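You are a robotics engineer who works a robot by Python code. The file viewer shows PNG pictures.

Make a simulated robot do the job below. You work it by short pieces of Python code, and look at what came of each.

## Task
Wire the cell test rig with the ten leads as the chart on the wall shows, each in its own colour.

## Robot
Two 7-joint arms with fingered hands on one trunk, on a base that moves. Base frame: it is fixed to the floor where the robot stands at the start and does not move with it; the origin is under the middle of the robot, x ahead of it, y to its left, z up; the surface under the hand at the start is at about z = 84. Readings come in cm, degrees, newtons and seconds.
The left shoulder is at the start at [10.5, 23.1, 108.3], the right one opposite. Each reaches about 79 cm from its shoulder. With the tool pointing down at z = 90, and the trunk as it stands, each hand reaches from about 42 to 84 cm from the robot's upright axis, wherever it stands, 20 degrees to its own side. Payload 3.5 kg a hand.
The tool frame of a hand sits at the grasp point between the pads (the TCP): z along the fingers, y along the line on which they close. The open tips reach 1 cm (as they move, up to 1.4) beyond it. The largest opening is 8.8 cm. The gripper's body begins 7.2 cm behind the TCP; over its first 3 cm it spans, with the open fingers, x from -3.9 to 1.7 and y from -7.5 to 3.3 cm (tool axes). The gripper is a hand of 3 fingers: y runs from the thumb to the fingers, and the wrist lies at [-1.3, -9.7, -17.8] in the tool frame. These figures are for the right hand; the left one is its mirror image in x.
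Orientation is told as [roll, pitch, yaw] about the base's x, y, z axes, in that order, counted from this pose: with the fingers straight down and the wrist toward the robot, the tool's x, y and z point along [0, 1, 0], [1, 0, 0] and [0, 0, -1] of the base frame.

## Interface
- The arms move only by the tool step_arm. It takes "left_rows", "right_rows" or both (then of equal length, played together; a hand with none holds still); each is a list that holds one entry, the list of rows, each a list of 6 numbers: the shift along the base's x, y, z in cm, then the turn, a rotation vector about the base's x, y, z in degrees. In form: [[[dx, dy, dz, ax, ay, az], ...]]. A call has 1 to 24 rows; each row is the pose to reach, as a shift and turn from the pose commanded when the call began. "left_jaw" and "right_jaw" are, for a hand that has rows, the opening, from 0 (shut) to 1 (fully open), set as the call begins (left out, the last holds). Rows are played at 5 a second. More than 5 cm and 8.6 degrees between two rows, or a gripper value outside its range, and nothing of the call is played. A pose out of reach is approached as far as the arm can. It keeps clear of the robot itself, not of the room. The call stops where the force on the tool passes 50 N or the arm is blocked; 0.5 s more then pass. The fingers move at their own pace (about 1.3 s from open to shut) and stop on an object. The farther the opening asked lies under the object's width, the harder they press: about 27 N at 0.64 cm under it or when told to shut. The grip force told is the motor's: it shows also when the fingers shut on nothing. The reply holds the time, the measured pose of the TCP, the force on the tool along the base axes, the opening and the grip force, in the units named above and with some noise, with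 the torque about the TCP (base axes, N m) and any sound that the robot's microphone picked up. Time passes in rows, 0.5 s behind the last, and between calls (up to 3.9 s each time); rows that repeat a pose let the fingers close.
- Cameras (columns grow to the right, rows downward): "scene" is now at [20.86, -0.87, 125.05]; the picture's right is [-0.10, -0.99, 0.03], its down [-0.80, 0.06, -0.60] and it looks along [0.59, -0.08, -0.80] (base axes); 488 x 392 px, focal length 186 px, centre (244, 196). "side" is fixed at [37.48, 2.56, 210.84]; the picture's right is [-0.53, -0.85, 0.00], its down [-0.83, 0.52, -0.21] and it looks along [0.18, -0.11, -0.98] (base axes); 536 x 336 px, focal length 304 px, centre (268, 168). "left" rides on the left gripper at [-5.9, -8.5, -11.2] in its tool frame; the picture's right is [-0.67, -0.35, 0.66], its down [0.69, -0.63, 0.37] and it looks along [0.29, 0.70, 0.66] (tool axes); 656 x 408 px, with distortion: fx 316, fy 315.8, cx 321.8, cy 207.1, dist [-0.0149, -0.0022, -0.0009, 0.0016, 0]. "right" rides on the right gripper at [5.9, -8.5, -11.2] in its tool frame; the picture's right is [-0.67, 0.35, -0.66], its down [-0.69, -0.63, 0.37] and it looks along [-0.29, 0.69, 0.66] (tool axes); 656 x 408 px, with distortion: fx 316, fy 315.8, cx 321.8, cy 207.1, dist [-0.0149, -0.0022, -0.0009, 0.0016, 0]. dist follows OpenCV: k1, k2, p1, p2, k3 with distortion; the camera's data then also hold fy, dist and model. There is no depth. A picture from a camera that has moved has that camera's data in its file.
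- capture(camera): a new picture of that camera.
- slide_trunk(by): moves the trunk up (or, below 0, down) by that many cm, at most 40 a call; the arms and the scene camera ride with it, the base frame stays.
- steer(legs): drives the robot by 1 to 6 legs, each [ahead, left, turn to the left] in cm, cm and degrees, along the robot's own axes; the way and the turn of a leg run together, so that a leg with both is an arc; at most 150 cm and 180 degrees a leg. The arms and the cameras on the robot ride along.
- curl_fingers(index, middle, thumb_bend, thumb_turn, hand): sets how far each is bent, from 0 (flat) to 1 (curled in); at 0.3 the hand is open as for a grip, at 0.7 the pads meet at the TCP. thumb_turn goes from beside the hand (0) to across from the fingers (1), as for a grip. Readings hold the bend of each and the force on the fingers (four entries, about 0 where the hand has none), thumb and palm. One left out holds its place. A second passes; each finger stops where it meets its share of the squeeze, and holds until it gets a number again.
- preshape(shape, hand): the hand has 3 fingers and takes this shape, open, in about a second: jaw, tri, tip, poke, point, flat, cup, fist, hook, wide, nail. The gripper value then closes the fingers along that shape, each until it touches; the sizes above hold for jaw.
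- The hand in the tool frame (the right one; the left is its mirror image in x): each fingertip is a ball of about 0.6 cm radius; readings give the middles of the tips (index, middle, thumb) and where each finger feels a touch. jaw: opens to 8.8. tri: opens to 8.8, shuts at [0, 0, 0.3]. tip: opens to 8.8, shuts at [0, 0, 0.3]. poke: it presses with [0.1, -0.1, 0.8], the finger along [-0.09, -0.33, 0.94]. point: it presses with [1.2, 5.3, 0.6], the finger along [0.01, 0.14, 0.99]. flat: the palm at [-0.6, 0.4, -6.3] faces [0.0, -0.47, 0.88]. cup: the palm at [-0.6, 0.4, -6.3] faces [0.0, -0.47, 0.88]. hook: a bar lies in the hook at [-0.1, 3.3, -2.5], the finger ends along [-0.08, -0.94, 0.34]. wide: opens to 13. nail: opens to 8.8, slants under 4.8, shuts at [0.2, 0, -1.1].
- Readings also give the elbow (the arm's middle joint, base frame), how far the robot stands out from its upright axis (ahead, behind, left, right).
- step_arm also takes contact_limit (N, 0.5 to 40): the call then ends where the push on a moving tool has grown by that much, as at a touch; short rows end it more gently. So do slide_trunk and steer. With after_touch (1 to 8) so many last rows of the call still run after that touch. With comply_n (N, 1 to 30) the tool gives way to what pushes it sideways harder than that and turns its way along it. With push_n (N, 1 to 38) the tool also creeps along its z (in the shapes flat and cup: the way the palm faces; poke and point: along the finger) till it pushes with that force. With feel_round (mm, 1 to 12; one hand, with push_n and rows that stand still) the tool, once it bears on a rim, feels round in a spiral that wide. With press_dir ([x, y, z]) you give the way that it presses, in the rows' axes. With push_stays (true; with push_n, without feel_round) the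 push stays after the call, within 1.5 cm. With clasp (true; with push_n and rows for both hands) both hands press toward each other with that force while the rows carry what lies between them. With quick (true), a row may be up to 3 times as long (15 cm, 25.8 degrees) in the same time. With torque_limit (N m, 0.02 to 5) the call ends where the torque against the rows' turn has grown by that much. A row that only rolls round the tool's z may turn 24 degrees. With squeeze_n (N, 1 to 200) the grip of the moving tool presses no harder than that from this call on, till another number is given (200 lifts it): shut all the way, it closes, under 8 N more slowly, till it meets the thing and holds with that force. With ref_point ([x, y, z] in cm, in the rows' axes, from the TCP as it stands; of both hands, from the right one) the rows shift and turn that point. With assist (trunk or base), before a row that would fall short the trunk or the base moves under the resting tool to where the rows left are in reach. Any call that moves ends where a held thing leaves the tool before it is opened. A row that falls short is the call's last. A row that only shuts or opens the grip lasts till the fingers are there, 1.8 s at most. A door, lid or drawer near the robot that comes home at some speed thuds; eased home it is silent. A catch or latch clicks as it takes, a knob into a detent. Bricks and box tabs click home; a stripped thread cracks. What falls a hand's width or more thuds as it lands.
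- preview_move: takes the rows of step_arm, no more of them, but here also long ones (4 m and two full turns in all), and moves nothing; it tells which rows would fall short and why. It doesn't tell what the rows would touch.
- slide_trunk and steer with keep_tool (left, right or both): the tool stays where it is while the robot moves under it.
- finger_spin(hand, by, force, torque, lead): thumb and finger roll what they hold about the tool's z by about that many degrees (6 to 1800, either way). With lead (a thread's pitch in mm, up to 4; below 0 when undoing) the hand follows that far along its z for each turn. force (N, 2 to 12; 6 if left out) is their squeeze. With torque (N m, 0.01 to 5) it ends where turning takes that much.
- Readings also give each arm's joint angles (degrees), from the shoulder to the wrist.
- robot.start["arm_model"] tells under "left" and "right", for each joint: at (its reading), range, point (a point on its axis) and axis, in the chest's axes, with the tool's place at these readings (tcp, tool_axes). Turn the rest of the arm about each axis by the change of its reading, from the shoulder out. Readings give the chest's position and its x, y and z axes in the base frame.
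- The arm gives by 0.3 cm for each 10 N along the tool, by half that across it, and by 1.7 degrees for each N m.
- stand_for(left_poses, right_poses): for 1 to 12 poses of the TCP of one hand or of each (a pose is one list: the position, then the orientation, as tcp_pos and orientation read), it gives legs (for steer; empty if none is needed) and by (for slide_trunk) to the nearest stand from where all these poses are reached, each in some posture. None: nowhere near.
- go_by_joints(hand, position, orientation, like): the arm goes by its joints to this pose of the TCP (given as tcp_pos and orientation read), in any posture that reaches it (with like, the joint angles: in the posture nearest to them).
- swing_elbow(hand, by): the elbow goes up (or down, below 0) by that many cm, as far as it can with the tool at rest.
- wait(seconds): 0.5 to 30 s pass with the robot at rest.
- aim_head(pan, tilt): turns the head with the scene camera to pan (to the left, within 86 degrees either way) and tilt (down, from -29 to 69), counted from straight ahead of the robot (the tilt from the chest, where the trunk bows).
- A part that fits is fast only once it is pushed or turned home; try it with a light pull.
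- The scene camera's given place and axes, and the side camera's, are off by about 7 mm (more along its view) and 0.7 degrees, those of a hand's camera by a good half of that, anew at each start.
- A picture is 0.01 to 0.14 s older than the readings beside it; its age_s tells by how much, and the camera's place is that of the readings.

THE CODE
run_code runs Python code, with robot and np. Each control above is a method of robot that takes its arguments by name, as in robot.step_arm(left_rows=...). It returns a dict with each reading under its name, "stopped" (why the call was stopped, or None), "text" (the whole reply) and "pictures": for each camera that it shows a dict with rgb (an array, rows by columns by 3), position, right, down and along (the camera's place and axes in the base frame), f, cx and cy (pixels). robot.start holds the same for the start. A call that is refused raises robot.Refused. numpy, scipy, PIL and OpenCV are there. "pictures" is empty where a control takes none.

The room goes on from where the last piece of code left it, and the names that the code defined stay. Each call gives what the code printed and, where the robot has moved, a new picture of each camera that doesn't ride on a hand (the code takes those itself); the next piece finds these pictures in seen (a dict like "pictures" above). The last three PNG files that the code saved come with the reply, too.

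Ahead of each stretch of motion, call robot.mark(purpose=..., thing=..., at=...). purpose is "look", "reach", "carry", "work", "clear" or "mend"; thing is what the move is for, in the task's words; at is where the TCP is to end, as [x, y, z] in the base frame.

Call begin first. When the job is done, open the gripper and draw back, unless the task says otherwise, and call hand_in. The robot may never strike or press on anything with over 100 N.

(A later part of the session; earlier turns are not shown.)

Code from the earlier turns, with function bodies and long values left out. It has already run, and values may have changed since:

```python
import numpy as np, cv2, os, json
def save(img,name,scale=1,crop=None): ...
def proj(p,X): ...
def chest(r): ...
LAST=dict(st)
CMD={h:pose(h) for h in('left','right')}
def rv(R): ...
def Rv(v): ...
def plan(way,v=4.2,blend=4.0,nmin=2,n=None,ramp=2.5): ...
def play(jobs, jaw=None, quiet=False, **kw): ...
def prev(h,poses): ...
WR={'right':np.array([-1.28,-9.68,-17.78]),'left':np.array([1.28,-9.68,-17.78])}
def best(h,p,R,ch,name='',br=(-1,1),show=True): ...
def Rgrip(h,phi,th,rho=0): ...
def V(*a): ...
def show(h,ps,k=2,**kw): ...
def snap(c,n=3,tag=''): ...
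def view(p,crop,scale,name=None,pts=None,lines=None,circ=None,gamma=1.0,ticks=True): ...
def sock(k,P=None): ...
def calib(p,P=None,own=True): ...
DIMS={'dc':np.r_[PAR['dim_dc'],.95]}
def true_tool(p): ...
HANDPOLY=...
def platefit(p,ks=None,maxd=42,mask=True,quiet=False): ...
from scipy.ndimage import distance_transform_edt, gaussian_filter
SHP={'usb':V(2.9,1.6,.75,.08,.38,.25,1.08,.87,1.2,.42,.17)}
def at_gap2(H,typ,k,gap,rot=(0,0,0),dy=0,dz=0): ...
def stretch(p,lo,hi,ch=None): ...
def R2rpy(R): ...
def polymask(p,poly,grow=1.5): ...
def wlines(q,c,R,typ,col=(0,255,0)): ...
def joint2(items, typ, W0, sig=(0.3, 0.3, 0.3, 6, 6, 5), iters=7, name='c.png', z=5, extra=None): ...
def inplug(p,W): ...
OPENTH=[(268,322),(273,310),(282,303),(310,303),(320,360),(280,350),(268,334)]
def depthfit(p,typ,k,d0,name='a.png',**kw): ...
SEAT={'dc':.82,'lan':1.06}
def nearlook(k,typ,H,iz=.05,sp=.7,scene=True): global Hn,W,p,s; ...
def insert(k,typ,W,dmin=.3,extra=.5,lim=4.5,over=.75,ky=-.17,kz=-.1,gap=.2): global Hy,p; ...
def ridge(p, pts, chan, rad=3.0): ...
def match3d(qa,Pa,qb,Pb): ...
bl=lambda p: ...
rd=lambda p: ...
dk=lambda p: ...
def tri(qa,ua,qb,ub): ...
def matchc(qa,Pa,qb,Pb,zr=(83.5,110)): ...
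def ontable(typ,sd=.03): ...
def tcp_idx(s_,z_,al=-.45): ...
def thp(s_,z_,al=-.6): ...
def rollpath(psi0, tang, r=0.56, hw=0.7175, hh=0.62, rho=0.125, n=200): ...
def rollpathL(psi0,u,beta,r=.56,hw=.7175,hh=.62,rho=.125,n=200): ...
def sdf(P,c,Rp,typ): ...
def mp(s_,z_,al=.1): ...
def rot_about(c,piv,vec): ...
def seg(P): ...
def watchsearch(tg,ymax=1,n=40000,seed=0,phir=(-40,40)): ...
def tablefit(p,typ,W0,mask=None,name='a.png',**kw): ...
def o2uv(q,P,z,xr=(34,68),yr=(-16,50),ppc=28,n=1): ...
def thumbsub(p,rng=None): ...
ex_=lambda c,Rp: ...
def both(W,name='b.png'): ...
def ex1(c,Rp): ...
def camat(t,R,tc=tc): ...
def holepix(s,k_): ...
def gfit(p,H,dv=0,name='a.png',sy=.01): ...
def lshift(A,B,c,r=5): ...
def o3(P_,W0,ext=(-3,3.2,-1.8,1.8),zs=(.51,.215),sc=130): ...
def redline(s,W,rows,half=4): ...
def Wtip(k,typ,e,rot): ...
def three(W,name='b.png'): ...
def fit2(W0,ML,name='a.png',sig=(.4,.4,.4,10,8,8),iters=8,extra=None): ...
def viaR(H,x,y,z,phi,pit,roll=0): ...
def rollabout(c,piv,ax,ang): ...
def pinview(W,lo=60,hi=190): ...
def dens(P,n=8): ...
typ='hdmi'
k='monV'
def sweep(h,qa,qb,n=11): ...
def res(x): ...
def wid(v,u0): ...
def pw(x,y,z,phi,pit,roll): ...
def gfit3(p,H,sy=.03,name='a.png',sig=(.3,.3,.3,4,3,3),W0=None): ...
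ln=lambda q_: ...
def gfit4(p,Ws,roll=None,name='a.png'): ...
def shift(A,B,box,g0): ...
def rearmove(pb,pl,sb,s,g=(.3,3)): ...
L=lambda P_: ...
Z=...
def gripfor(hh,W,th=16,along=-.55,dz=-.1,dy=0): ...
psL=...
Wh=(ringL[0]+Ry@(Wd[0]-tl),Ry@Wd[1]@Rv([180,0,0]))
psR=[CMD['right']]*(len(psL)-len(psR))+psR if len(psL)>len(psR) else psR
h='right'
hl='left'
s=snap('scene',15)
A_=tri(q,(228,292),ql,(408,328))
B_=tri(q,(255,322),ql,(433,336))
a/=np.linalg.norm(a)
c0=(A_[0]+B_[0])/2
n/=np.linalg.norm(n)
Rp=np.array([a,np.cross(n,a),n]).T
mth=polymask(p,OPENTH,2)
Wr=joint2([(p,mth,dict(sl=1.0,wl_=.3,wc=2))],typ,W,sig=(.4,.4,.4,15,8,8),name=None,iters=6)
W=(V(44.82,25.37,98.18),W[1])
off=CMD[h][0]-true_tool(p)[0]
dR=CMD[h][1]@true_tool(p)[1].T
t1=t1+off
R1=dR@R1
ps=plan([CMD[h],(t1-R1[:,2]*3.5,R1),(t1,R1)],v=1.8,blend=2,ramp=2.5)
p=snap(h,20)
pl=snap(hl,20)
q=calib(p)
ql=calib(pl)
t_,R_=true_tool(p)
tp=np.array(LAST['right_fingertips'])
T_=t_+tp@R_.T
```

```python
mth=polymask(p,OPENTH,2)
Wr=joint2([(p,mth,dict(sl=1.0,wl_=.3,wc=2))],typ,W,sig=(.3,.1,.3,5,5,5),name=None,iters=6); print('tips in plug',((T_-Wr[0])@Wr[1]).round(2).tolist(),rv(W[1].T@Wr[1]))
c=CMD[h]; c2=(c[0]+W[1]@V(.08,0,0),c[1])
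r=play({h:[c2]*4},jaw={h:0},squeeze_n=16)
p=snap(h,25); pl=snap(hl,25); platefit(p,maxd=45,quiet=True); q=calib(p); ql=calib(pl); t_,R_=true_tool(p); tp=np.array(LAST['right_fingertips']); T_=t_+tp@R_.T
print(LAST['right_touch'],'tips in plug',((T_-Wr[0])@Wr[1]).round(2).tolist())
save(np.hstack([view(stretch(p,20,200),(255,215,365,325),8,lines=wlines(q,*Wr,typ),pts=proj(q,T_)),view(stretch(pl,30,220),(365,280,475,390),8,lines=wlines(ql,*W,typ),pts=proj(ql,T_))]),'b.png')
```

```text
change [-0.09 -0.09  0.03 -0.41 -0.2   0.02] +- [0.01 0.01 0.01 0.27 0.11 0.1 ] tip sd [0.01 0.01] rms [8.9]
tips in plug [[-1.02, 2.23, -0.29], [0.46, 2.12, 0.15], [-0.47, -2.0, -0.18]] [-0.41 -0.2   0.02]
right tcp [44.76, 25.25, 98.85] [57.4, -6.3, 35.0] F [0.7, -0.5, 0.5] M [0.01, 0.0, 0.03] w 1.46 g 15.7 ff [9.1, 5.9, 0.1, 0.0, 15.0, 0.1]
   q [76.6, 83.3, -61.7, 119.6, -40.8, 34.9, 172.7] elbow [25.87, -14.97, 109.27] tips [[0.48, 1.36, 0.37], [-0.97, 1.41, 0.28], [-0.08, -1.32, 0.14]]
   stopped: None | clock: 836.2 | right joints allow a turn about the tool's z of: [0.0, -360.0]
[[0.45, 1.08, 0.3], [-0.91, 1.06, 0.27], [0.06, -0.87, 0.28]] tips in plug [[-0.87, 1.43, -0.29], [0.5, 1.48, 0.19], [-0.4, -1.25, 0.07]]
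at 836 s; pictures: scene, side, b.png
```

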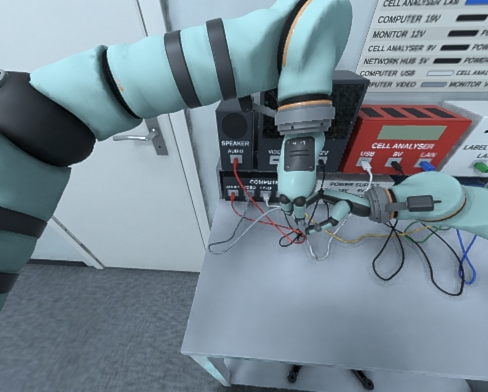

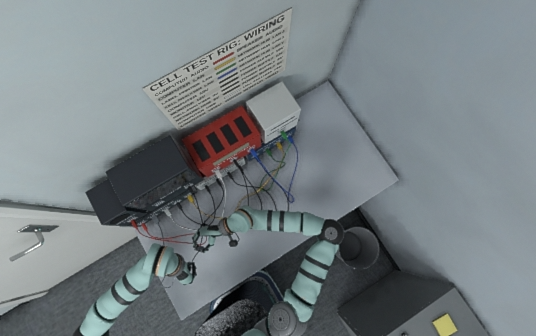

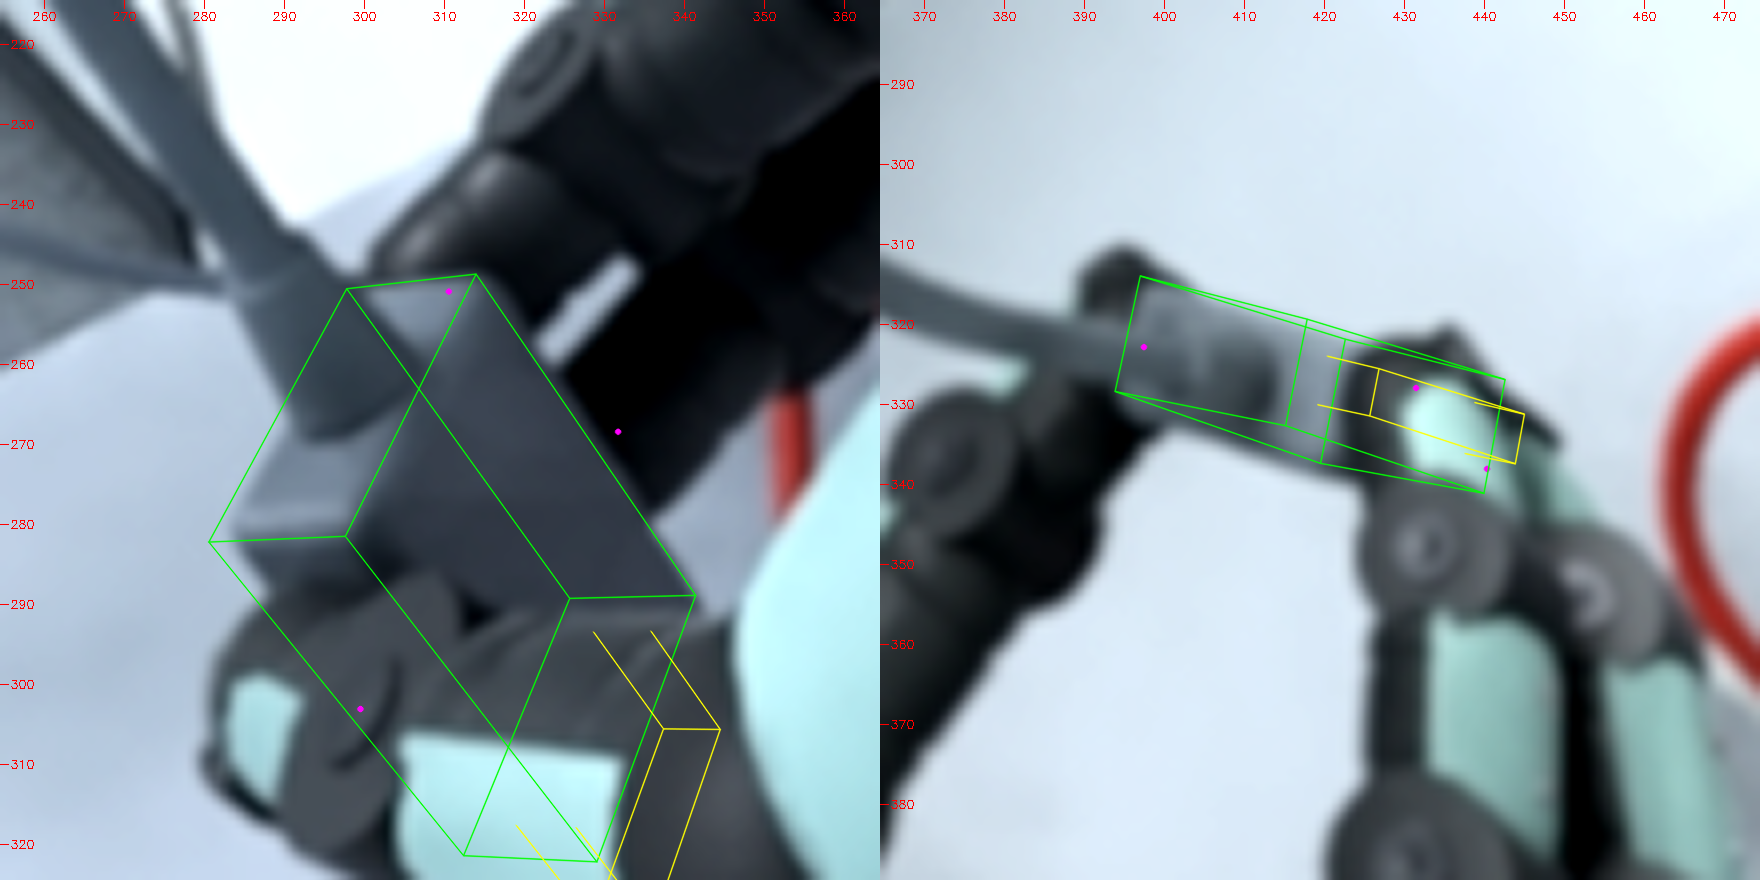

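```python
TMR=[(277,308),(280,295),(287,287.5),(297,286.5),(303,288),(308,285.5),(313,287),(318,289.5),(346,289.5),(352,330),(300,335)]
MLh=[(422,326),(427,321),(436,318),(452,334),(465,390),(420,390),(423,345)]
def gripfit(W0,name='a.png'):
    Wx=joint2([(p,polymask(p,TMR,1.5),dict(sl=1.0,wl_=.3,wc=2)),(pl,polymask(pl,MLh,1.5),dict(sl=1.0,wl_=.3,wc=2))],typ,W0,sig=(.3,.3,.3,6,6,6),name=name,iters=8,z=4)
    t_,R_=true_tool(p); tp=np.array(LAST['right_fingertips']); print('tips in plug',((t_+tp@R_.T-Wx[0])@Wx[1]).round(2).tolist(),'plug rel. ideal',rv(Rgrip('right',0,16,0)@R_.T@Wx[1])); return Wx
W1=gripfit((Wr[0]+W[1]@V(.1,.1,.05),Wr[1]))
p1=p
c=CMD[h]; r=play({h:[c]*3},jaw={h:0},squeeze_n=24)
p=snap(h,25); pl=snap(hl,25); platefit(p,maxd=45,quiet=True); q=calib(p); ql=calib(pl)
W2=gripfit(W1,'c.png')
save(np.hstack([view(stretch(p1,20,160),(270,230,355,325),9),view(stretch(p,20,160),(270,230,355,325),9,lines=wlines(q,*W2,typ))]),'b.png')
```

```text
change [-0.07 -0.07  0.01  0.88 -0.16 -1.97] +- [0.   0.01 0.   0.22 0.18 0.19] tip sd [0.01 0.01] rms [3.7, 8.9]
tips in plug [[-0.95, 1.36, -0.36], [0.42, 1.46, 0.11], [-0.39, -1.3, 0.03]] plug rel. ideal [ 0.56 -0.35 -1.78]
right tcp [44.74, 25.25, 98.86] [57.4, -6.3, 35.0] F [-0.8, 0.1, 0.5] M [0.0, -0.03, 0.0] w 1.32 g 24.2 ff [15.2, 7.9, 0.0, 0.1, 23.1, 0.0]
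   q [76.6, 83.3, -61.7, 119.6, -40.8, 34.9, 172.7] elbow [25.87, -14.97, 109.27] tips [[0.25, 1.43, 0.33], [-0.97, 1.35, 0.31], [-0.08, -1.32, 0.14]]
   stopped: None | clock: 837.0 | right joints allow a turn about the tool's z of: [0.0, -360.0]
change [ 0.09 -0.02  0.06  1.46  0.07 -3.99] +- [0.   0.01 0.01 0.25 0.25 0.24] tip sd [0.02 0.02] rms [3.7, 9.8]
tips in plug [[-0.94, 1.39, -0.36], [0.23, 1.44, -0.01], [-0.4, -1.31, 0.0]] plug rel. ideal [ 2.05 -0.29 -5.79]
at 839 s; pictures: scene, side, a.png, c.png, b.png
```

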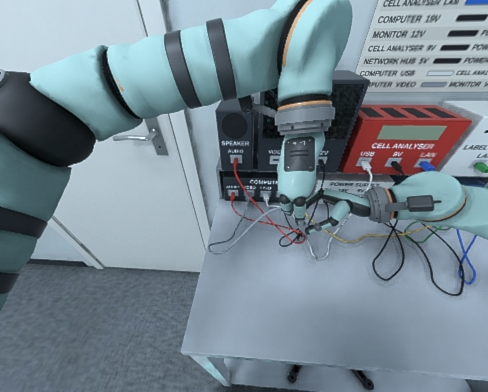

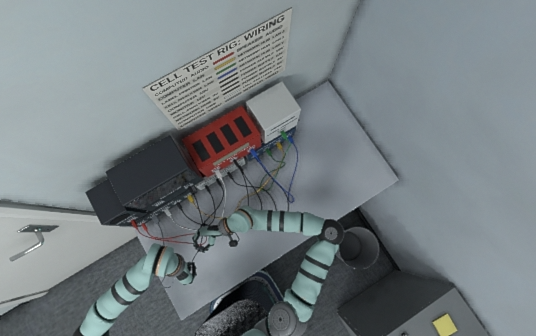

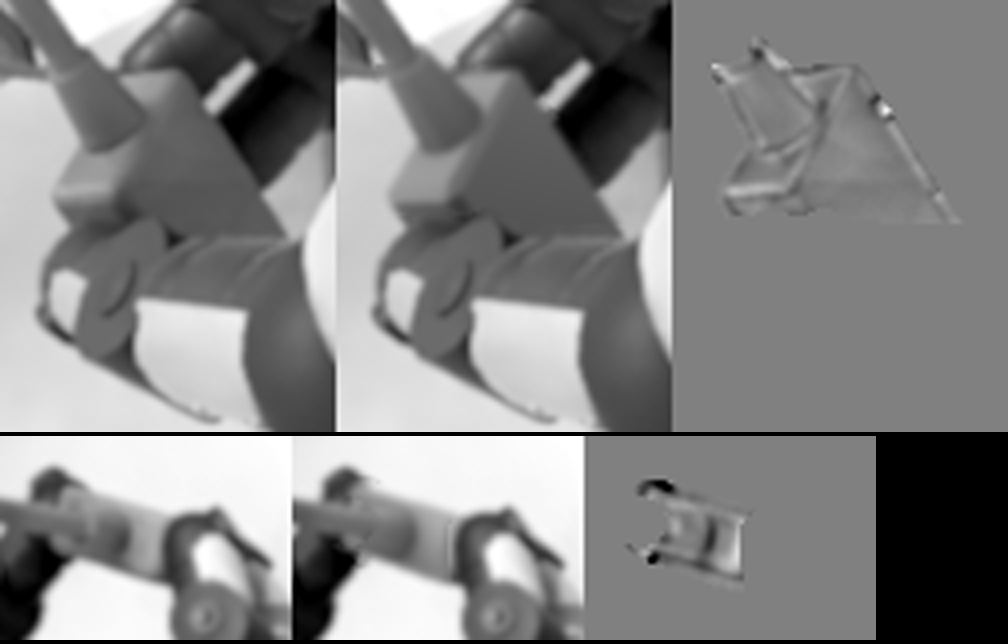

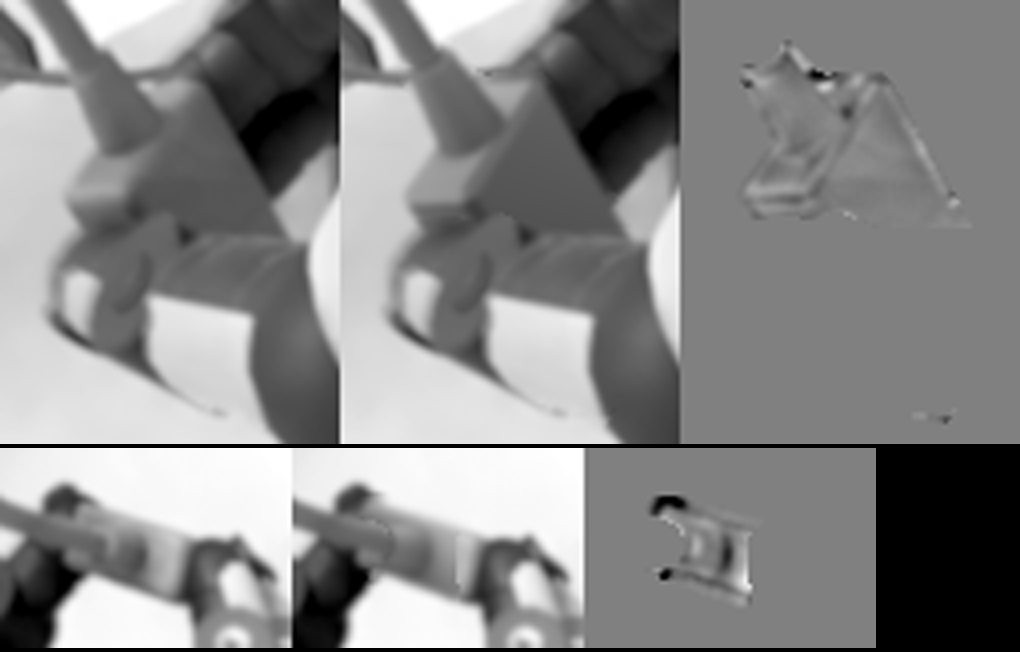

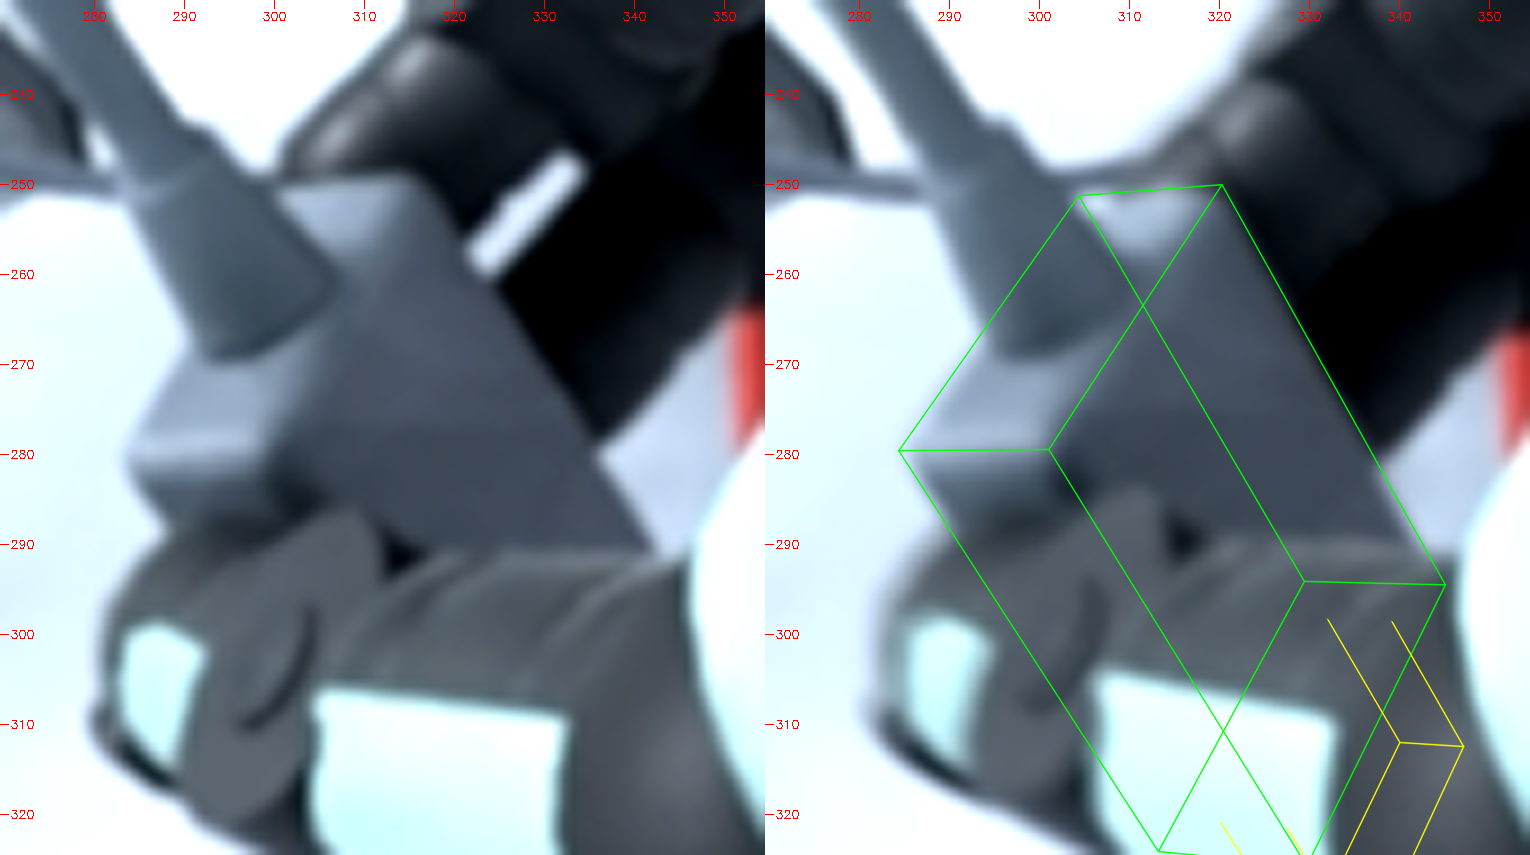

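```python
import inspect
p=snap('right',16,'air grip'); pl=snap('left',16,'air grip')
print(LAST['text'][:2500] if 'text' in LAST else LAST.keys())
W3=gripfit(W2); print(W3[0],rv(W3[1]),W2[0],rv(W2[1]))
save(np.hstack([stretch(p,10,190)['rgb'],stretch(pl,10,190)['rgb']]),'b.png')
print(DIMS[typ],SHP[typ],SEAT)
```

```text
clock: 837.0
left_tcp_pos: [41.46, 29.02, 106.47]
left_orientation: [10.2, 14.9, 174.1]
left_wrist_force: [-0.5, 0.1, -1.8]
left_mean force: [-0.24, -0.01, -0.51]
left_moment: [0.0, 0.01, 0.06]
left_gripper_width: 0.0
left_gripper_force: 10.0
left_shape: jaw
left_bend: [0.7, 0.72, 0.7, 1.0]
left_finger forces: [0.0, 0.0, 0.0, 0.0, 0.0, 0.0]
left_fingertips: [[-0.59, 0.14, 0.3], [0.87, -0.22, 0.3], [-0.26, -0.5, 0.3]]
left_joint angles: [124.7, 32.8, -71.4, 82.1, -84.5, 119.7, 31.6]
left_elbow: [38.11, 57.55, 120.74]
right_tcp_pos: [44.74, 25.25, 98.86]
right_orientation: [57.4, -6.3, 35.0]
right_wrist_force: [-0.8, 0.1, 0.5]
right_mean force: [0.05, 0.27, 0.0]
right_moment: [0.0, -0.03, 0.0]
right_gripper_width: 1.32
right_gripper_force: 24.2
right_shape: jaw
right_bend: [0.63, 0.64, 0.64, 1.0]
right_finger forces: [15.2, 7.9, 0.0, 0.1, 23.1, 0.0]
right_fingertips: [[0.25, 1.43, 0.33], [-0.97, 1.35, 0.31], [-0.08, -1.32, 0.14]]
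right_touch: [[0.2, 1.14, 0.33], [-0.94, 0.94, 0.29], [-0.06, -0.84, 0.27]]
right_joint angles: [76.6, 83.3, -61.7, 119.6, -40.8, 34.9, 172.7]
right_elbow: [25.87, -14.97, 109.27]
right joints allow a turn about the tool's z of: [0.0, -360.0]
trunk travel left (down, up): [-15.0, 30.5]
robot x, y, heading: [-0.05, 34.06, -0.2]
stands out: [51.8, 26.4, 30.6, 56.5]
chest position: [4.7, 34.25, 106.81]
chest axes: [[0.9695, 0.0024, -0.2451], [-0.0022, 1.0, 0.0013], [0.2451, -0.0007, 0.9695]]
head pan, tilt: [3.9, 26.9]
change [ 0.03  0.    0.02 -0.18 -0.73  0.09] +- [0.   0.01 0.01 0.25 0.2  0.2 ] tip sd [0.01 0.01] rms [4.4, 9.9]
tips in plug [[-1.0, 1.35, -0.33], [0.18, 1.4, 0.0], [-0.46, -1.35, 0.02]] plug rel. ideal [ 1.76 -1.01 -5.67]
[44.85 25.18 98.16] [ 37.82  65.19 -49.2 ] [44.84 25.2  98.19] [ 38.28  65.81 -49.21]
[2.94 1.95 1.02 1.  ] [2.94 1.95 1.02 0.11 0.4  0.27 1.02 1.   1.4  0.43 0.17] {'dc': 0.82, 'lan': 1.06, 'hdmi': 0.95, 'aud': 1.3}
at 839 s; pictures: a.png, b.png
```

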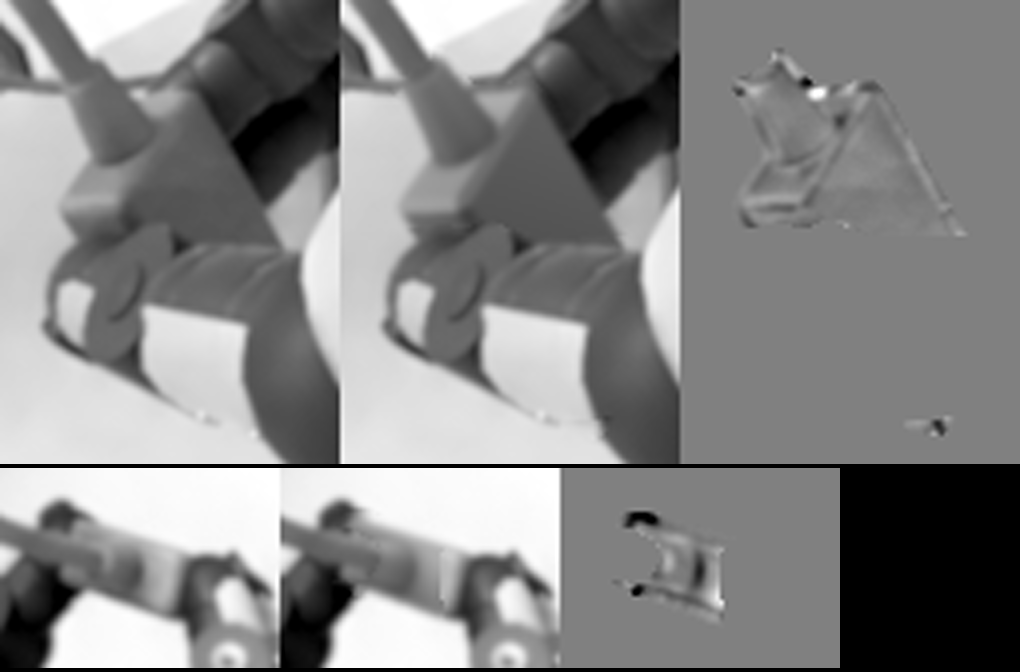

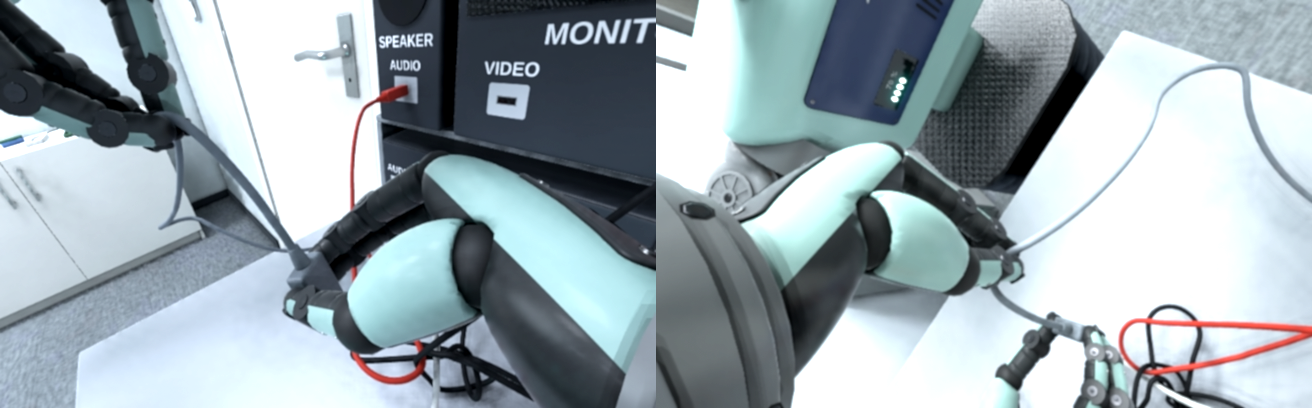

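```python
s=snap('scene',12,'air'); sd=snap('side',12,'air')
save(view(stretch(s,5,230),(100,90,400,392),4),'a.png'); save(view(sd,(130,40,400,280),4),'b.png')
Hy=inplug(p,W3)
print(CMD['left'][0],R2rpy(CMD['left'][1]),CMD['right'][0],R2rpy(CMD['right'][1]))
T=at_gap2(Hy,typ,k,.7); print(T[0],R2rpy(T[1]), T[0]+T[1]@V(-1.3,-9.7,-17.8))
```

```text
tips in plug [[-1.0, 1.35, -0.33], [0.18, 1.4, 0.0], [-0.46, -1.35, 0.02]]
[ 41.5  29.  106.5] [-164.78   -9.66  -98.61] [44.74 25.21 98.79] [168.37 -56.74 134.68]
[ 62.4   29.6  100.62] [-178.23   14.89 -173.86] [ 60.    20.15 118.44]
at 839 s; pictures: a.png, b.png
```

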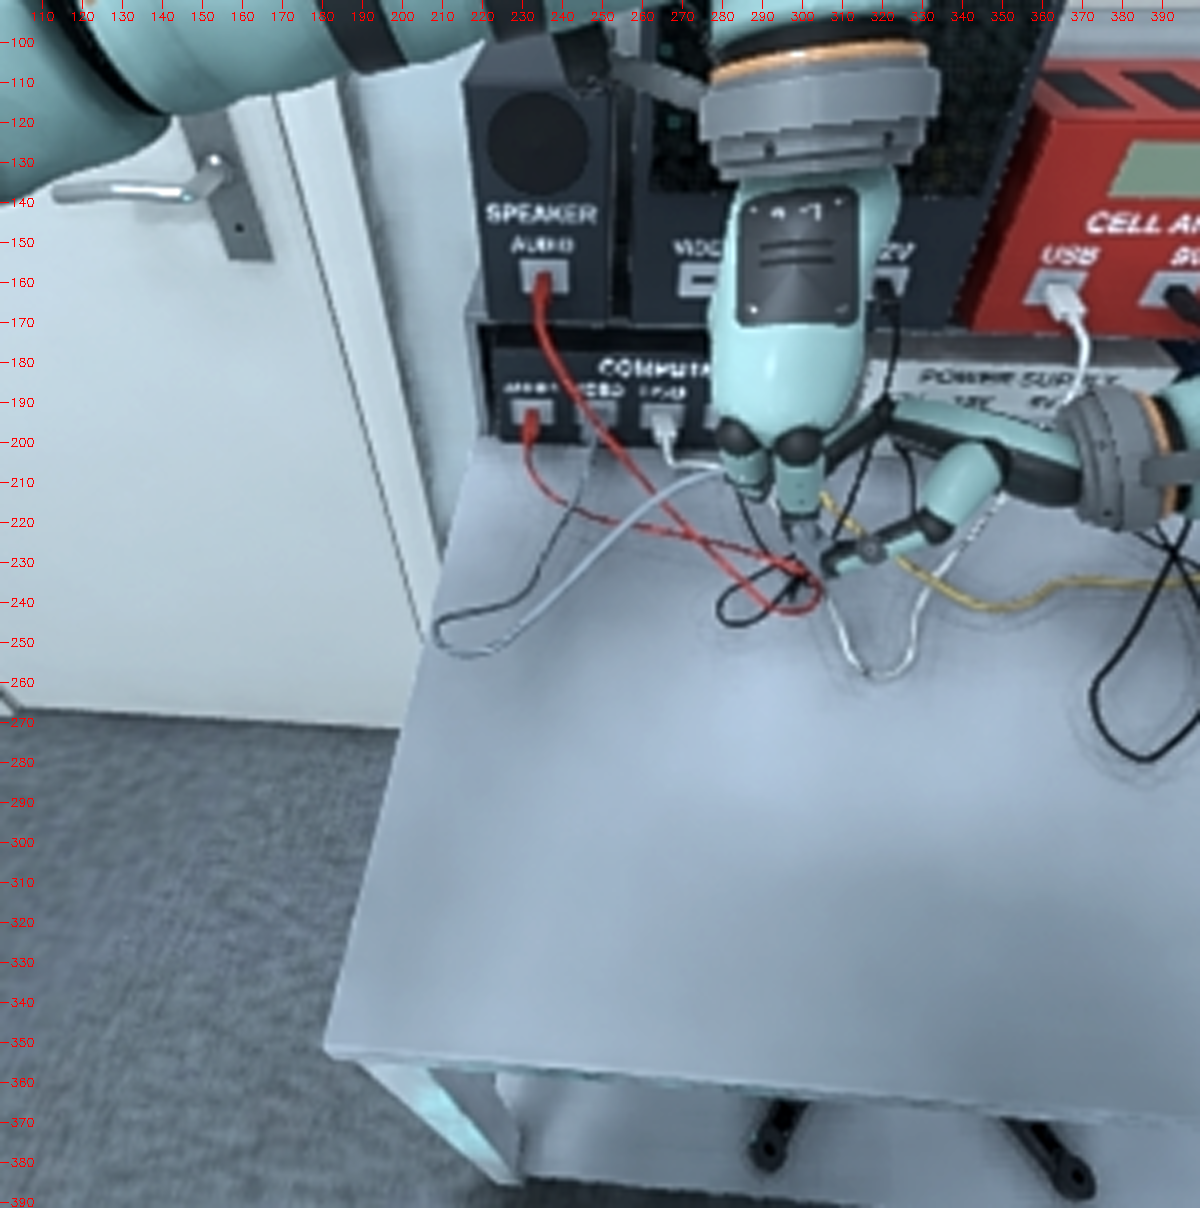

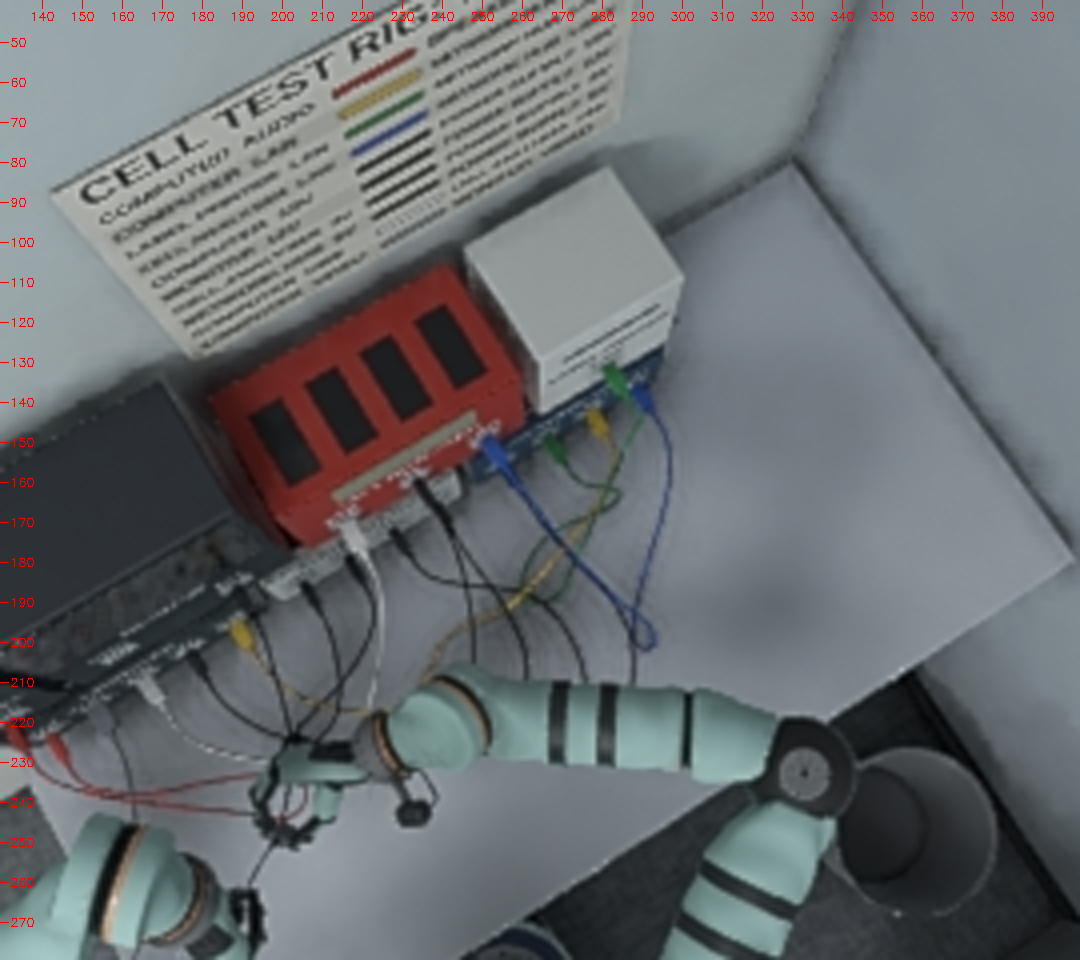

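```python
ql_=calib(pl); tl_,Rl_=true_tool(pl)
tcL=dict(ql_); tcL['position']=Rl_.T@(ql_['position']-tl_)
for a_ in('right','down','along'): tcL[a_]=Rl_.T@ql_[a_]
print(tcL['position'],tcL['along'])
HPL=HANDPOLY.copy(); HPL[:,0]=656-HPL[:,0]
mk_=np.zeros((408,656),np.uint8); cv2.fillPoly(mk_,[HPL.astype(np.int32)],1); DTL=distance_transform_edt(mk_==0)
tg=sock(k)+V(-1,0,0); res=[]
for phi in range(-150,41,10):
  for th in range(-10,71,10):
    for rho in range(-40,61,10):
      R_=Rgrip('left',phi,th,rho)
      for cx in(55,57,59):
        for cy in(47,50,53,56):
          for cz in(104,106):
            c_=V(cx,cy,cz); t_=c_-R_@tcL['position']
            w_=t_+R_@WR['left']
            if t_[2]<90 or w_[2]<96: continue
            # clear of devices and cords
            ok=True
            for pt,r_ in((t_,5),(t_+R_@V(0,-3,-8),6),(w_,5.5)):
                if pt[0]+r_>65.5 and pt[1]-r_<47: ok=False
                if pt[1]-r_<42.5 and pt[2]-r_<103: ok=False
                if pt[1]-r_<37: ok=False
            if not ok: continue
            u=proj(camat(t_,R_,tcL),tg)[0]; d=R_@tcL['along']
            if (tg-c_)@d<=0 or not(60<u[0]<600 and 55<u[1]<355): continue
            if DTL[int(u[1]),int(u[0])]<50: continue
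            res.append((phi,th,rho,cx,cy,cz,t_,w_,u,np.linalg.norm(rv(R_@CMD['left'][1].T))))
print(len(res))
res.sort(key=lambda r:r[-1]+3*(r[4]-47)+2*(59-r[3]))
ch=chest(LAST); n_=0
for r_ in res[:400:8]:
    b=best('left',r_[6],Rgrip('left',*r_[:3]),ch,br=(1,),show=False)
    if 1 in b: print(r_[:6],r_[6].round(1),r_[7].round(0),r_[8].round(0),round(r_[9]),round(b[1][0]),b[1][1].round(0))
```

```text
[ -5.6   -8.8  -11.86] [0.29 0.69 0.66]
31
(-100, 10, 10, 59, 56, 104) [51.  49.7 91.9] [ 58.  50. 111.] [356.  97.] 6 48 [113.  54. -96.  83. -87. 116.  -6.]
(-140, 20, 50, 55, 56, 104) [48.8 48.9 91.3] [ 48.  57. 110.] [198.  80.] 61 33 [  64.   58.  -30.  111. -129.  124.  -46.]
(-40, 70, -30, 55, 56, 106) [ 60.5  42.2 111.4] [ 56.  62. 113.] [539. 243.] 95 56 [ 66.  34.  -3.  88. -90.  76.  63.]
(40, 40, 30, 57, 56, 104) [69.3 59.9 94.8] [ 61.  54. 112.] [244.  89.] 126 37 [ 113.   55.  -96.   74. -122.   76.  135.]
at 839 s; pictures: none, as the robot has not moved
```

```python
res=[]
for phi in range(-60,51,10):
  for th in range(0,81,10):
    for rho in range(-50,61,10):
      R_=Rgrip('left',phi,th,rho); d=R_@tcL['along']
      for cx in(53,56,59):
        for cy in(48,52,56,60):
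          for cz in(103,106):
            c_=V(cx,cy,cz); t_=c_-R_@tcL['position']; dd=(tg-c_)/np.linalg.norm(tg-c_)
            if dd@d<.72: continue
            w_=t_+R_@WR['left']
            if t_[2]<90 or w_[2]<96: continue
            ok=True
            for pt,r_ in((t_,4.5),(t_+R_@V(0,-3,-8),6),(w_,5.5)):
                if pt[0]+r_>65.5 and pt[1]-r_<47: ok=False
                if pt[1]-r_<42.5 and pt[2]-r_<103: ok=False
                if pt[1]-r_<38: ok=False
            if not ok: continue
            u=proj(camat(t_,R_,tcL),tg)[0]
            if not(50<u[0]<606 and 45<u[1]<363): continue
            if DTL[int(u[1]),int(u[0])]<45: continue
            res.append((phi,th,rho,cx,cy,cz,t_,w_,u,np.linalg.norm(rv(R_@CMD['left'][1].T))))
print(len(res))
res.sort(key=lambda r:r[-1]*.5+3*(r[4]-47)+2*(59-r[3]))
for r_ in res[:160:4]:
    b=best('left',r_[6],Rgrip('left',*r_[:3]),ch,br=(1,),show=False)
    if 1 in b: print(r_[:6],r_[6].round(1),r_[7].round(0),r_[8].round(0),round(r_[9]),round(b[1][0]),b[1][1].round(0),b[1][2].round(0))
```

```text
313
(-60, 80, 10, 59, 60, 106) [ 57.3  44.4 107.9] [ 56.  64. 114.] [492. 267.] 70 58 [ 67.  42.  -7.  86. -93. 102.  11.] [35. 72. 96.]
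(-20, 20, 20, 59, 60, 106) [66.  52.  94.3] [ 63.  57. 114.] [ 79. 146.] 74 64 [106.  54. -82.  66. -88.  83.  68.] [ 37.  71. 113.]
(-60, 70, -20, 59, 60, 106) [ 58.7  44.8 110.1] [ 61.  65. 114.] [517. 305.] 78 70 [ 98.  65. -74.  72. -21.  86.   6.] [ 34.  76. 112.]
(-10, 50, 30, 59, 60, 106) [70.5 51.9 98.7] [ 58.  56. 114.] [101. 126.] 79 62 [ 105.   61.  -80.   82. -101.   56.   82.] [ 35.  74. 114.]
(-10, 40, 20, 59, 60, 103) [69.6 51.6 94.8] [ 60.  58. 112.] [ 94. 107.] 81 67 [ 99.  59. -75.  77. -95.  60.  82.] [ 36.  73. 111.]
(-60, 80, 10, 56, 60, 106) [ 54.3  44.4 107.9] [ 53.  64. 114.] [521. 293.] 70 50 [  63.   34.    3.   94. -105.  110.   15.] [34. 70. 93.]
(-60, 70, -10, 56, 60, 106) [ 55.2  44.5 108.7] [ 56.  64. 114.] [508. 334.] 72 59 [ 68.  42.  -7.  85. -87. 102.  32.] [35. 72. 97.]
(0, 70, 40, 59, 60, 106) [ 72.1  52.5 101.3] [ 56.  55. 113.] [ 61. 136.] 85 47 [ 117.   63. -100.   90. -117.   38.  103.] [ 34.  73. 118.]
(-50, 80, 10, 56, 60, 106) [ 57.   44.4 107.9] [ 53.  63. 114.] [467. 248.] 73 48 [  62.   40.   -3.   96. -100.   93.   26.] [34. 72. 94.]
(0, 60, 30, 59, 60, 106) [ 72.1  52.9 100.7] [ 57.  56. 114.] [85. 76.] 88 55 [ 109.   63.  -87.   85. -109.   46.   98.] [ 35.  74. 116.]
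(0, 70, 30, 59, 60, 106) [ 72.1  51.8 102.6] [ 56.  57. 114.] [116.  91.] 88 51 [ 113.   66.  -93.   90. -113.   34.  104.] [ 34.  75. 117.]
(-60, 70, -20, 56, 60, 106) [ 55.7  44.8 110.1] [ 58.  65. 114.] [530. 342.] 78 63 [ 69.  41.  -7.  81. -82. 100.  38.] [35. 71. 97.]
(0, 60, 20, 59, 60, 106) [ 72.1  52.1 102. ] [ 57.  58. 115.] [150.  46.] 91 59 [ 105.   65.  -80.   85. -104.   43.   98.] [ 34.  75. 114.]
(-60, 70, -40, 59, 60, 103) [ 60.4  45.7 109.6] [ 63.  66. 109.] [527. 322.] 92 62 [ 99.  61. -84.  64.  -5.  94.   7.] [ 35.  74. 111.]
(-50, 50, -50, 59, 60, 103) [ 60.9  45.  107.6] [ 65.  65. 108.] [455. 339.] 93 54 [103.  56. -92.  56.  -6. 101.  19.] [ 37.  72. 112.]
(-40, 70, -10, 56, 60, 106) [ 60.6  45.1 108.7] [ 55.  64. 114.] [447. 217.] 82 55 [  66.   38.   -2.   89. -101.   89.   48.] [35. 71. 95.]
(-30, 70, -20, 53, 56, 106) [ 60.4  42.7 110.1] [ 52.  61. 114.] [486. 200.] 94 45 [  63.   37.   -4.   99. -103.   71.   72.] [34. 71. 93.]
(-50, 60, -30, 56, 60, 106) [ 58.2  44.7 109.5] [ 59.  65. 113.] [482. 319.] 83 67 [ 72.  48. -19.  77. -68.  88.  49.] [ 35.  74. 100.]
(0, 10, 10, 53, 56, 103) [60.6 49.2 90.9] [ 59.  56. 110.] [74. 91.] 96 63 [ 94.  57. -69.  81. -95.  79. 105.] [ 36.  73. 109.]
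(-60, 70, -30, 56, 60, 106) [ 56.5  45.2 111.4] [ 59.  65. 113.] [552. 354.] 84 67 [ 70.  45. -13.  77. -67.  94.  42.] [35. 73. 98.]
(-50, 80, 10, 53, 60, 106) [ 54.   44.4 107.9] [ 50.  63. 114.] [491. 271.] 73 40 [ 59.  44.  -4. 104. -95.  87.  31.] [32. 74. 94.]
(-60, 80, 0, 53, 60, 106) [ 51.7  44.6 109.5] [ 51.  64. 114.] [570. 324.] 75 45 [ 60.  44.  -3.  99. -84.  93.  28.] [33. 74. 94.]
(0, 50, 30, 56, 60, 106) [68.7 54.  98.7] [ 56.  56. 114.] [78. 96.] 88 54 [ 109.   65.  -86.   89. -110.   56.  101.] [ 34.  75. 116.]
(-30, 80, -20, 53, 56, 106) [ 60.4  43.5 112.3] [ 51.  61. 113.] [531. 157.] 100 42 [ 60.  40.  -5. 102. -98.  58.  70.] [33. 72. 93.]
(-10, 0, 10, 56, 60, 106) [60.4 52.5 92.8] [ 63.  59. 112.] [ 76. 102.] 89 64 [104.  56. -83.  66. -81.  93.  81.] [ 37.  71. 113.]
(-30, 70, -30, 53, 56, 106) [ 60.8  43.4 111.4] [ 53.  62. 113.] [530. 202.] 101 47 [ 62.  38.  -4.  97. -94.  64.  76.] [34. 71. 93.]
(-40, 80, -30, 53, 56, 103) [ 58.9  43.4 110.4] [ 52.  63. 109.] [550. 229.] 101 46 [ 58.  45. -12.  98. -68.  52.  58.] [32. 75. 94.]
(-50, 80, 0, 53, 60, 106) [ 54.4  44.7 109.5] [ 51.  64. 114.] [516. 266.] 78 43 [ 60.  44.  -4. 101. -88.  84.  37.] [32. 74. 94.]
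(0, 50, 20, 56, 60, 106) [68.7 52.9 99.9] [ 56.  58. 115.] [147.  76.] 90 55 [ 100.   66.  -73.   89. -108.   56.  100.] [ 34.  76. 113.]
(0, 40, 20, 56, 60, 106) [67.9 53.6 97.8] [ 57.  58. 115.] [122.  67.] 91 60 [ 105.   64.  -80.   84. -100.   60.   98.] [ 34.  75. 114.]
(0, 60, 20, 56, 60, 103) [69.1 52.1 99. ] [ 54.  58. 112.] [140.  98.] 91 49 [ 101.   69.  -80.   95. -113.   40.  109.] [ 33.  77. 113.]
(-60, 80, -10, 53, 60, 106) [ 52.3  45.  110.9] [ 53.  65. 114.] [590. 331.] 80 48 [ 61.  37.   3.  96. -87.  97.  35.] [34. 71. 93.]
(-40, 60, -50, 53, 56, 103) [ 58.8  42.6 109. ] [ 56.  63. 108.] [506. 326.] 104 57 [ 61.  40. -11.  87. -66.  67.  70.] [33. 72. 94.]
(-30, 50, -50, 53, 56, 103) [ 59.9  42.5 107.6] [ 57.  63. 108.] [471. 299.] 105 58 [ 62.  40. -11.  86. -73.  67.  78.] [34. 72. 94.]
(0, 30, 10, 56, 60, 103) [66.8 52.6 94.1] [ 59.  59. 112.] [131.  59.] 93 64 [ 94.  62. -68.  80. -96.  65.  97.] [ 35.  75. 110.]
(0, 50, 10, 56, 60, 106) [ 68.7  51.9 101.2] [ 56.  59. 115.] [210.  62.] 94 55 [  95.   67.  -66.   89. -102.   52.  101.] [ 33.  77. 111.]
(0, 20, 10, 56, 60, 106) [65.3 52.9 95.4] [ 60.  59. 114.] [150.  58.] 94 70 [100.  60. -74.  74. -89.  75.  94.] [ 36.  74. 112.]
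(-20, 40, -50, 53, 56, 106) [ 60.8  42.7 109.2] [ 57.  62. 111.] [480. 291.] 107 59 [ 65.  39.  -9.  85. -81.  69.  90.] [35. 71. 95.]
(-50, 80, -10, 53, 60, 106) [ 55.   45.1 110.9] [ 52.  65. 114.] [543. 264.] 84 46 [ 60.  44.  -3.  98. -81.  80.  42.] [32. 74. 94.]
(10, 70, 30, 56, 60, 106) [ 70.3  54.2 102.6] [ 53.  56. 114.] [86. 64.] 96 36 [ 122.   67. -105.   97. -128.   38.  129.] [ 32.  75. 120.]
at 839 s; pictures: none, as the robot has not moved
```

```python
RL_=Rgrip('left',-42,68,-10); WL_=(V(55,58,104.5)-RL_@tcL['position'],RL_); print(WL_[0],proj(camat(*WL_,tcL),tg))
cl=CMD['left']; cr=CMD['right']
from scipy.spatial.transform import Slerp
def mixR(A,B,f): return Rv(rv(B@A.T)*f)@A
psL=[cl,cl]+plan([cl,(cl[0]+V(0,1.5,4.5),cl[1]),(V(46,42,111),mixR(cl[1],RL_,.5)),WL_],v=3.6)
show('left',psL,2)
T=at_gap2(Hy,typ,k,1.2)
psR=plan([cr,(V(48,26.8,101.3),mixR(cr[1],T[1],.45)),(V(55.5,29.4,101.3),mixR(cr[1],T[1],.95)),T],v=3.2,ramp=3)
show('right',psR,2)
for t_,R_ in psR[::2]: print((t_+R_@V(5.9,-8.5,-11.2)).round(0),end=' ')
prev('right',psR); prev('left',psL);
```

```text
[ 59.02  42.89 106.77] [[437.97 255.15]]
[ 41.5  29.  106.5] [129.  34. -79.  81. -77. 115.  29.] 0.0 el [ 37.  57. 123.] wr [ 46.  30. 126.]
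[ 41.5  29.9 109.1] [132.  35. -80.  80. -76. 119.  26.] 0.0 el [ 36.  58. 124.] wr [ 46.  31. 129.]
[ 42.7  33.5 111. ] [128.  46. -75.  86. -73. 112.  32.] 0.0 el [ 36.  64. 123.] wr [ 47.  38. 130.]
[ 44.1  37.2 111. ] [119.  57. -68.  94. -69. 102.  38.] 0.0 el [ 35.  70. 120.] wr [ 48.  46. 129.]
[ 45.6  40.9 111. ] [110.  68. -62. 100. -64.  92.  40.] 0.0 el [ 33.  76. 118.] wr [ 48.  53. 127.]
[ 49.   42.2 110. ] [101.  71. -58. 100. -59.  81.  41.] 0.0 el [ 32.  78. 115.] wr [ 50.  57. 124.]
[ 53.2  42.5 108.7] [ 92.  71. -54.  98. -53.  69.  41.] 0.0 el [ 32.  79. 112.] wr [ 52.  60. 119.]
[ 57.4  42.8 107.3] [ 83.  68. -50.  95. -47.  58.  39.] 0.0 el [ 32.  79. 108.] wr [ 54.  61. 115.]
[ 59.   42.9 106.8] [ 80.  66. -48.  93. -45.  54.  38.] 0.0 el [ 32.  79. 107.] wr [ 54.  62. 113.]
18 rows; max step 2.71 6.47 6.47
[44.8 25.2 98.9] [104.  85. -96. 119. -13.  31. 148.] 0.0 el [ 27. -14. 115.] wr [ 45.   6. 106.]
[45.5 25.6 99.4] [ 117.   82. -109.  116.   -7.   34.  136.] 0.0 el [ 28. -12. 118.] wr [ 46.   7. 108.]
[ 46.4  26.  100.1] [ 120.   79. -108.  112.  -17.   38.  136.] 0.0 el [ 29. -11. 119.] wr [ 48.   9. 111.]
[ 47.4  26.5 100.9] [ 121.   76. -104.  109.  -27.   42.  135.] 0.0 el [ 30. -10. 120.] wr [ 49.  10. 113.]
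[ 48.8  27.1 101.3] [ 121.   73. -100.  105.  -38.   47.  133.] 0.0 el [ 31.  -8. 120.] wr [ 50.  12. 115.]
[ 50.8  27.8 101.3] [119.  68. -94. 100. -48.  52. 130.] 0.0 el [ 33.  -7. 119.] wr [ 52.  14. 117.]
[ 52.8  28.5 101.3] [117.  64. -89.  96. -59.  58. 125.] 0.0 el [ 34.  -5. 119.] wr [ 53.  17. 118.]
[ 54.8  29.2 101.3] [115.  60. -83.  92. -70.  63. 119.] 0.0 el [ 35.  -3. 118.] wr [ 54.  19. 119.]
[ 59.8  29.5 100.8] [112.  53. -79.  79. -76.  70. 108.] 0.0 el [ 37.  -0. 116.] wr [ 58.  20. 119.]
[ 61.9  29.6 100.6] [110.  49. -77.  72. -79.  74. 103.] 0.0 el [ 38.   1. 115.] wr [ 59.  20. 118.]
19 rows; max step 2.6 6.1 6.1
[ 40.  15. 109.] [ 41.  15. 110.] [ 41.  16. 110.] [ 42.  17. 111.] [ 43.  18. 112.] [ 44.  19. 112.] [ 46.  19. 111.] [ 47.  20. 111.] [ 52.  21. 110.] [ 54.  21. 110.] every row is in reach
right fingertips at the last pose, as now bent (base frame): [[61.8, 31.1, 100.3], [62.8, 31.1, 100.6], [62.2, 28.4, 100.5]]
every row is in reach
left fingertips at the last pose, as now bent (base frame): [[58.7, 42.6, 106.1], [59.5, 42.7, 107.4], [59.3, 43.1, 106.2]]
at 839 s; pictures: scene, side
```

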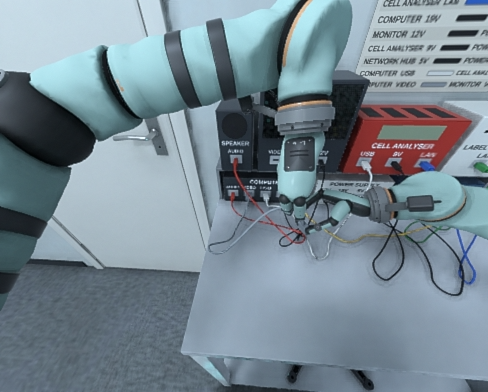

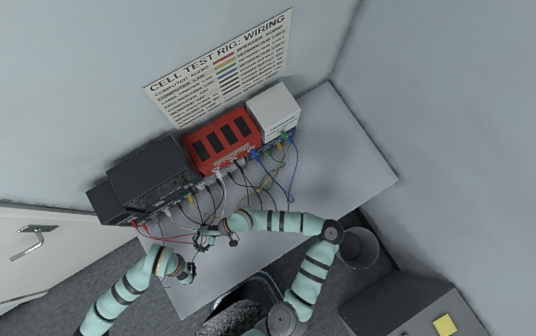

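```python
robot.mark(purpose='clear',thing='grey lead: left hand lets go of the cord',at=[42.7,33.5,111.5])
L1=(V(42.5,33,111.5),mixR(cl[1],RL_,.1))
r=play({'left':[cl,cl,cl]+plan([cl,(cl[0]+V(0,1,4),cl[1]),L1],v=3.)},jaw={'left':.45})
pl=snap('left',4,'released'); p=snap('right',4,'released'); save(np.hstack([stretch(p,10,220)['rgb'],stretch(pl,10,220)['rgb']]),'b.png')
```

```text
left tcp [42.42, 33.02, 111.47] [16.7, 15.0, -179.9] F [0.6, -0.5, -0.3] M [0.0, 0.02, 0.03] w 3.89 g 0.1 ff [0.0, 0.1, 0.0, 0.0, 0.0, 0.0]
   q [124.9, 42.5, -67.1, 84.2, -81.5, 120.8, 31.4] elbow [36.68, 62.32, 121.91] tips [[-0.52, 2.48, 0.29], [0.96, 2.63, 0.36], [-0.04, -2.72, 0.35]]
   stopped: None | clock: 841.7 | left joints allow a turn about the tool's z of: [250.0, -100.0]
at 842 s; pictures: scene, side, b.png
```

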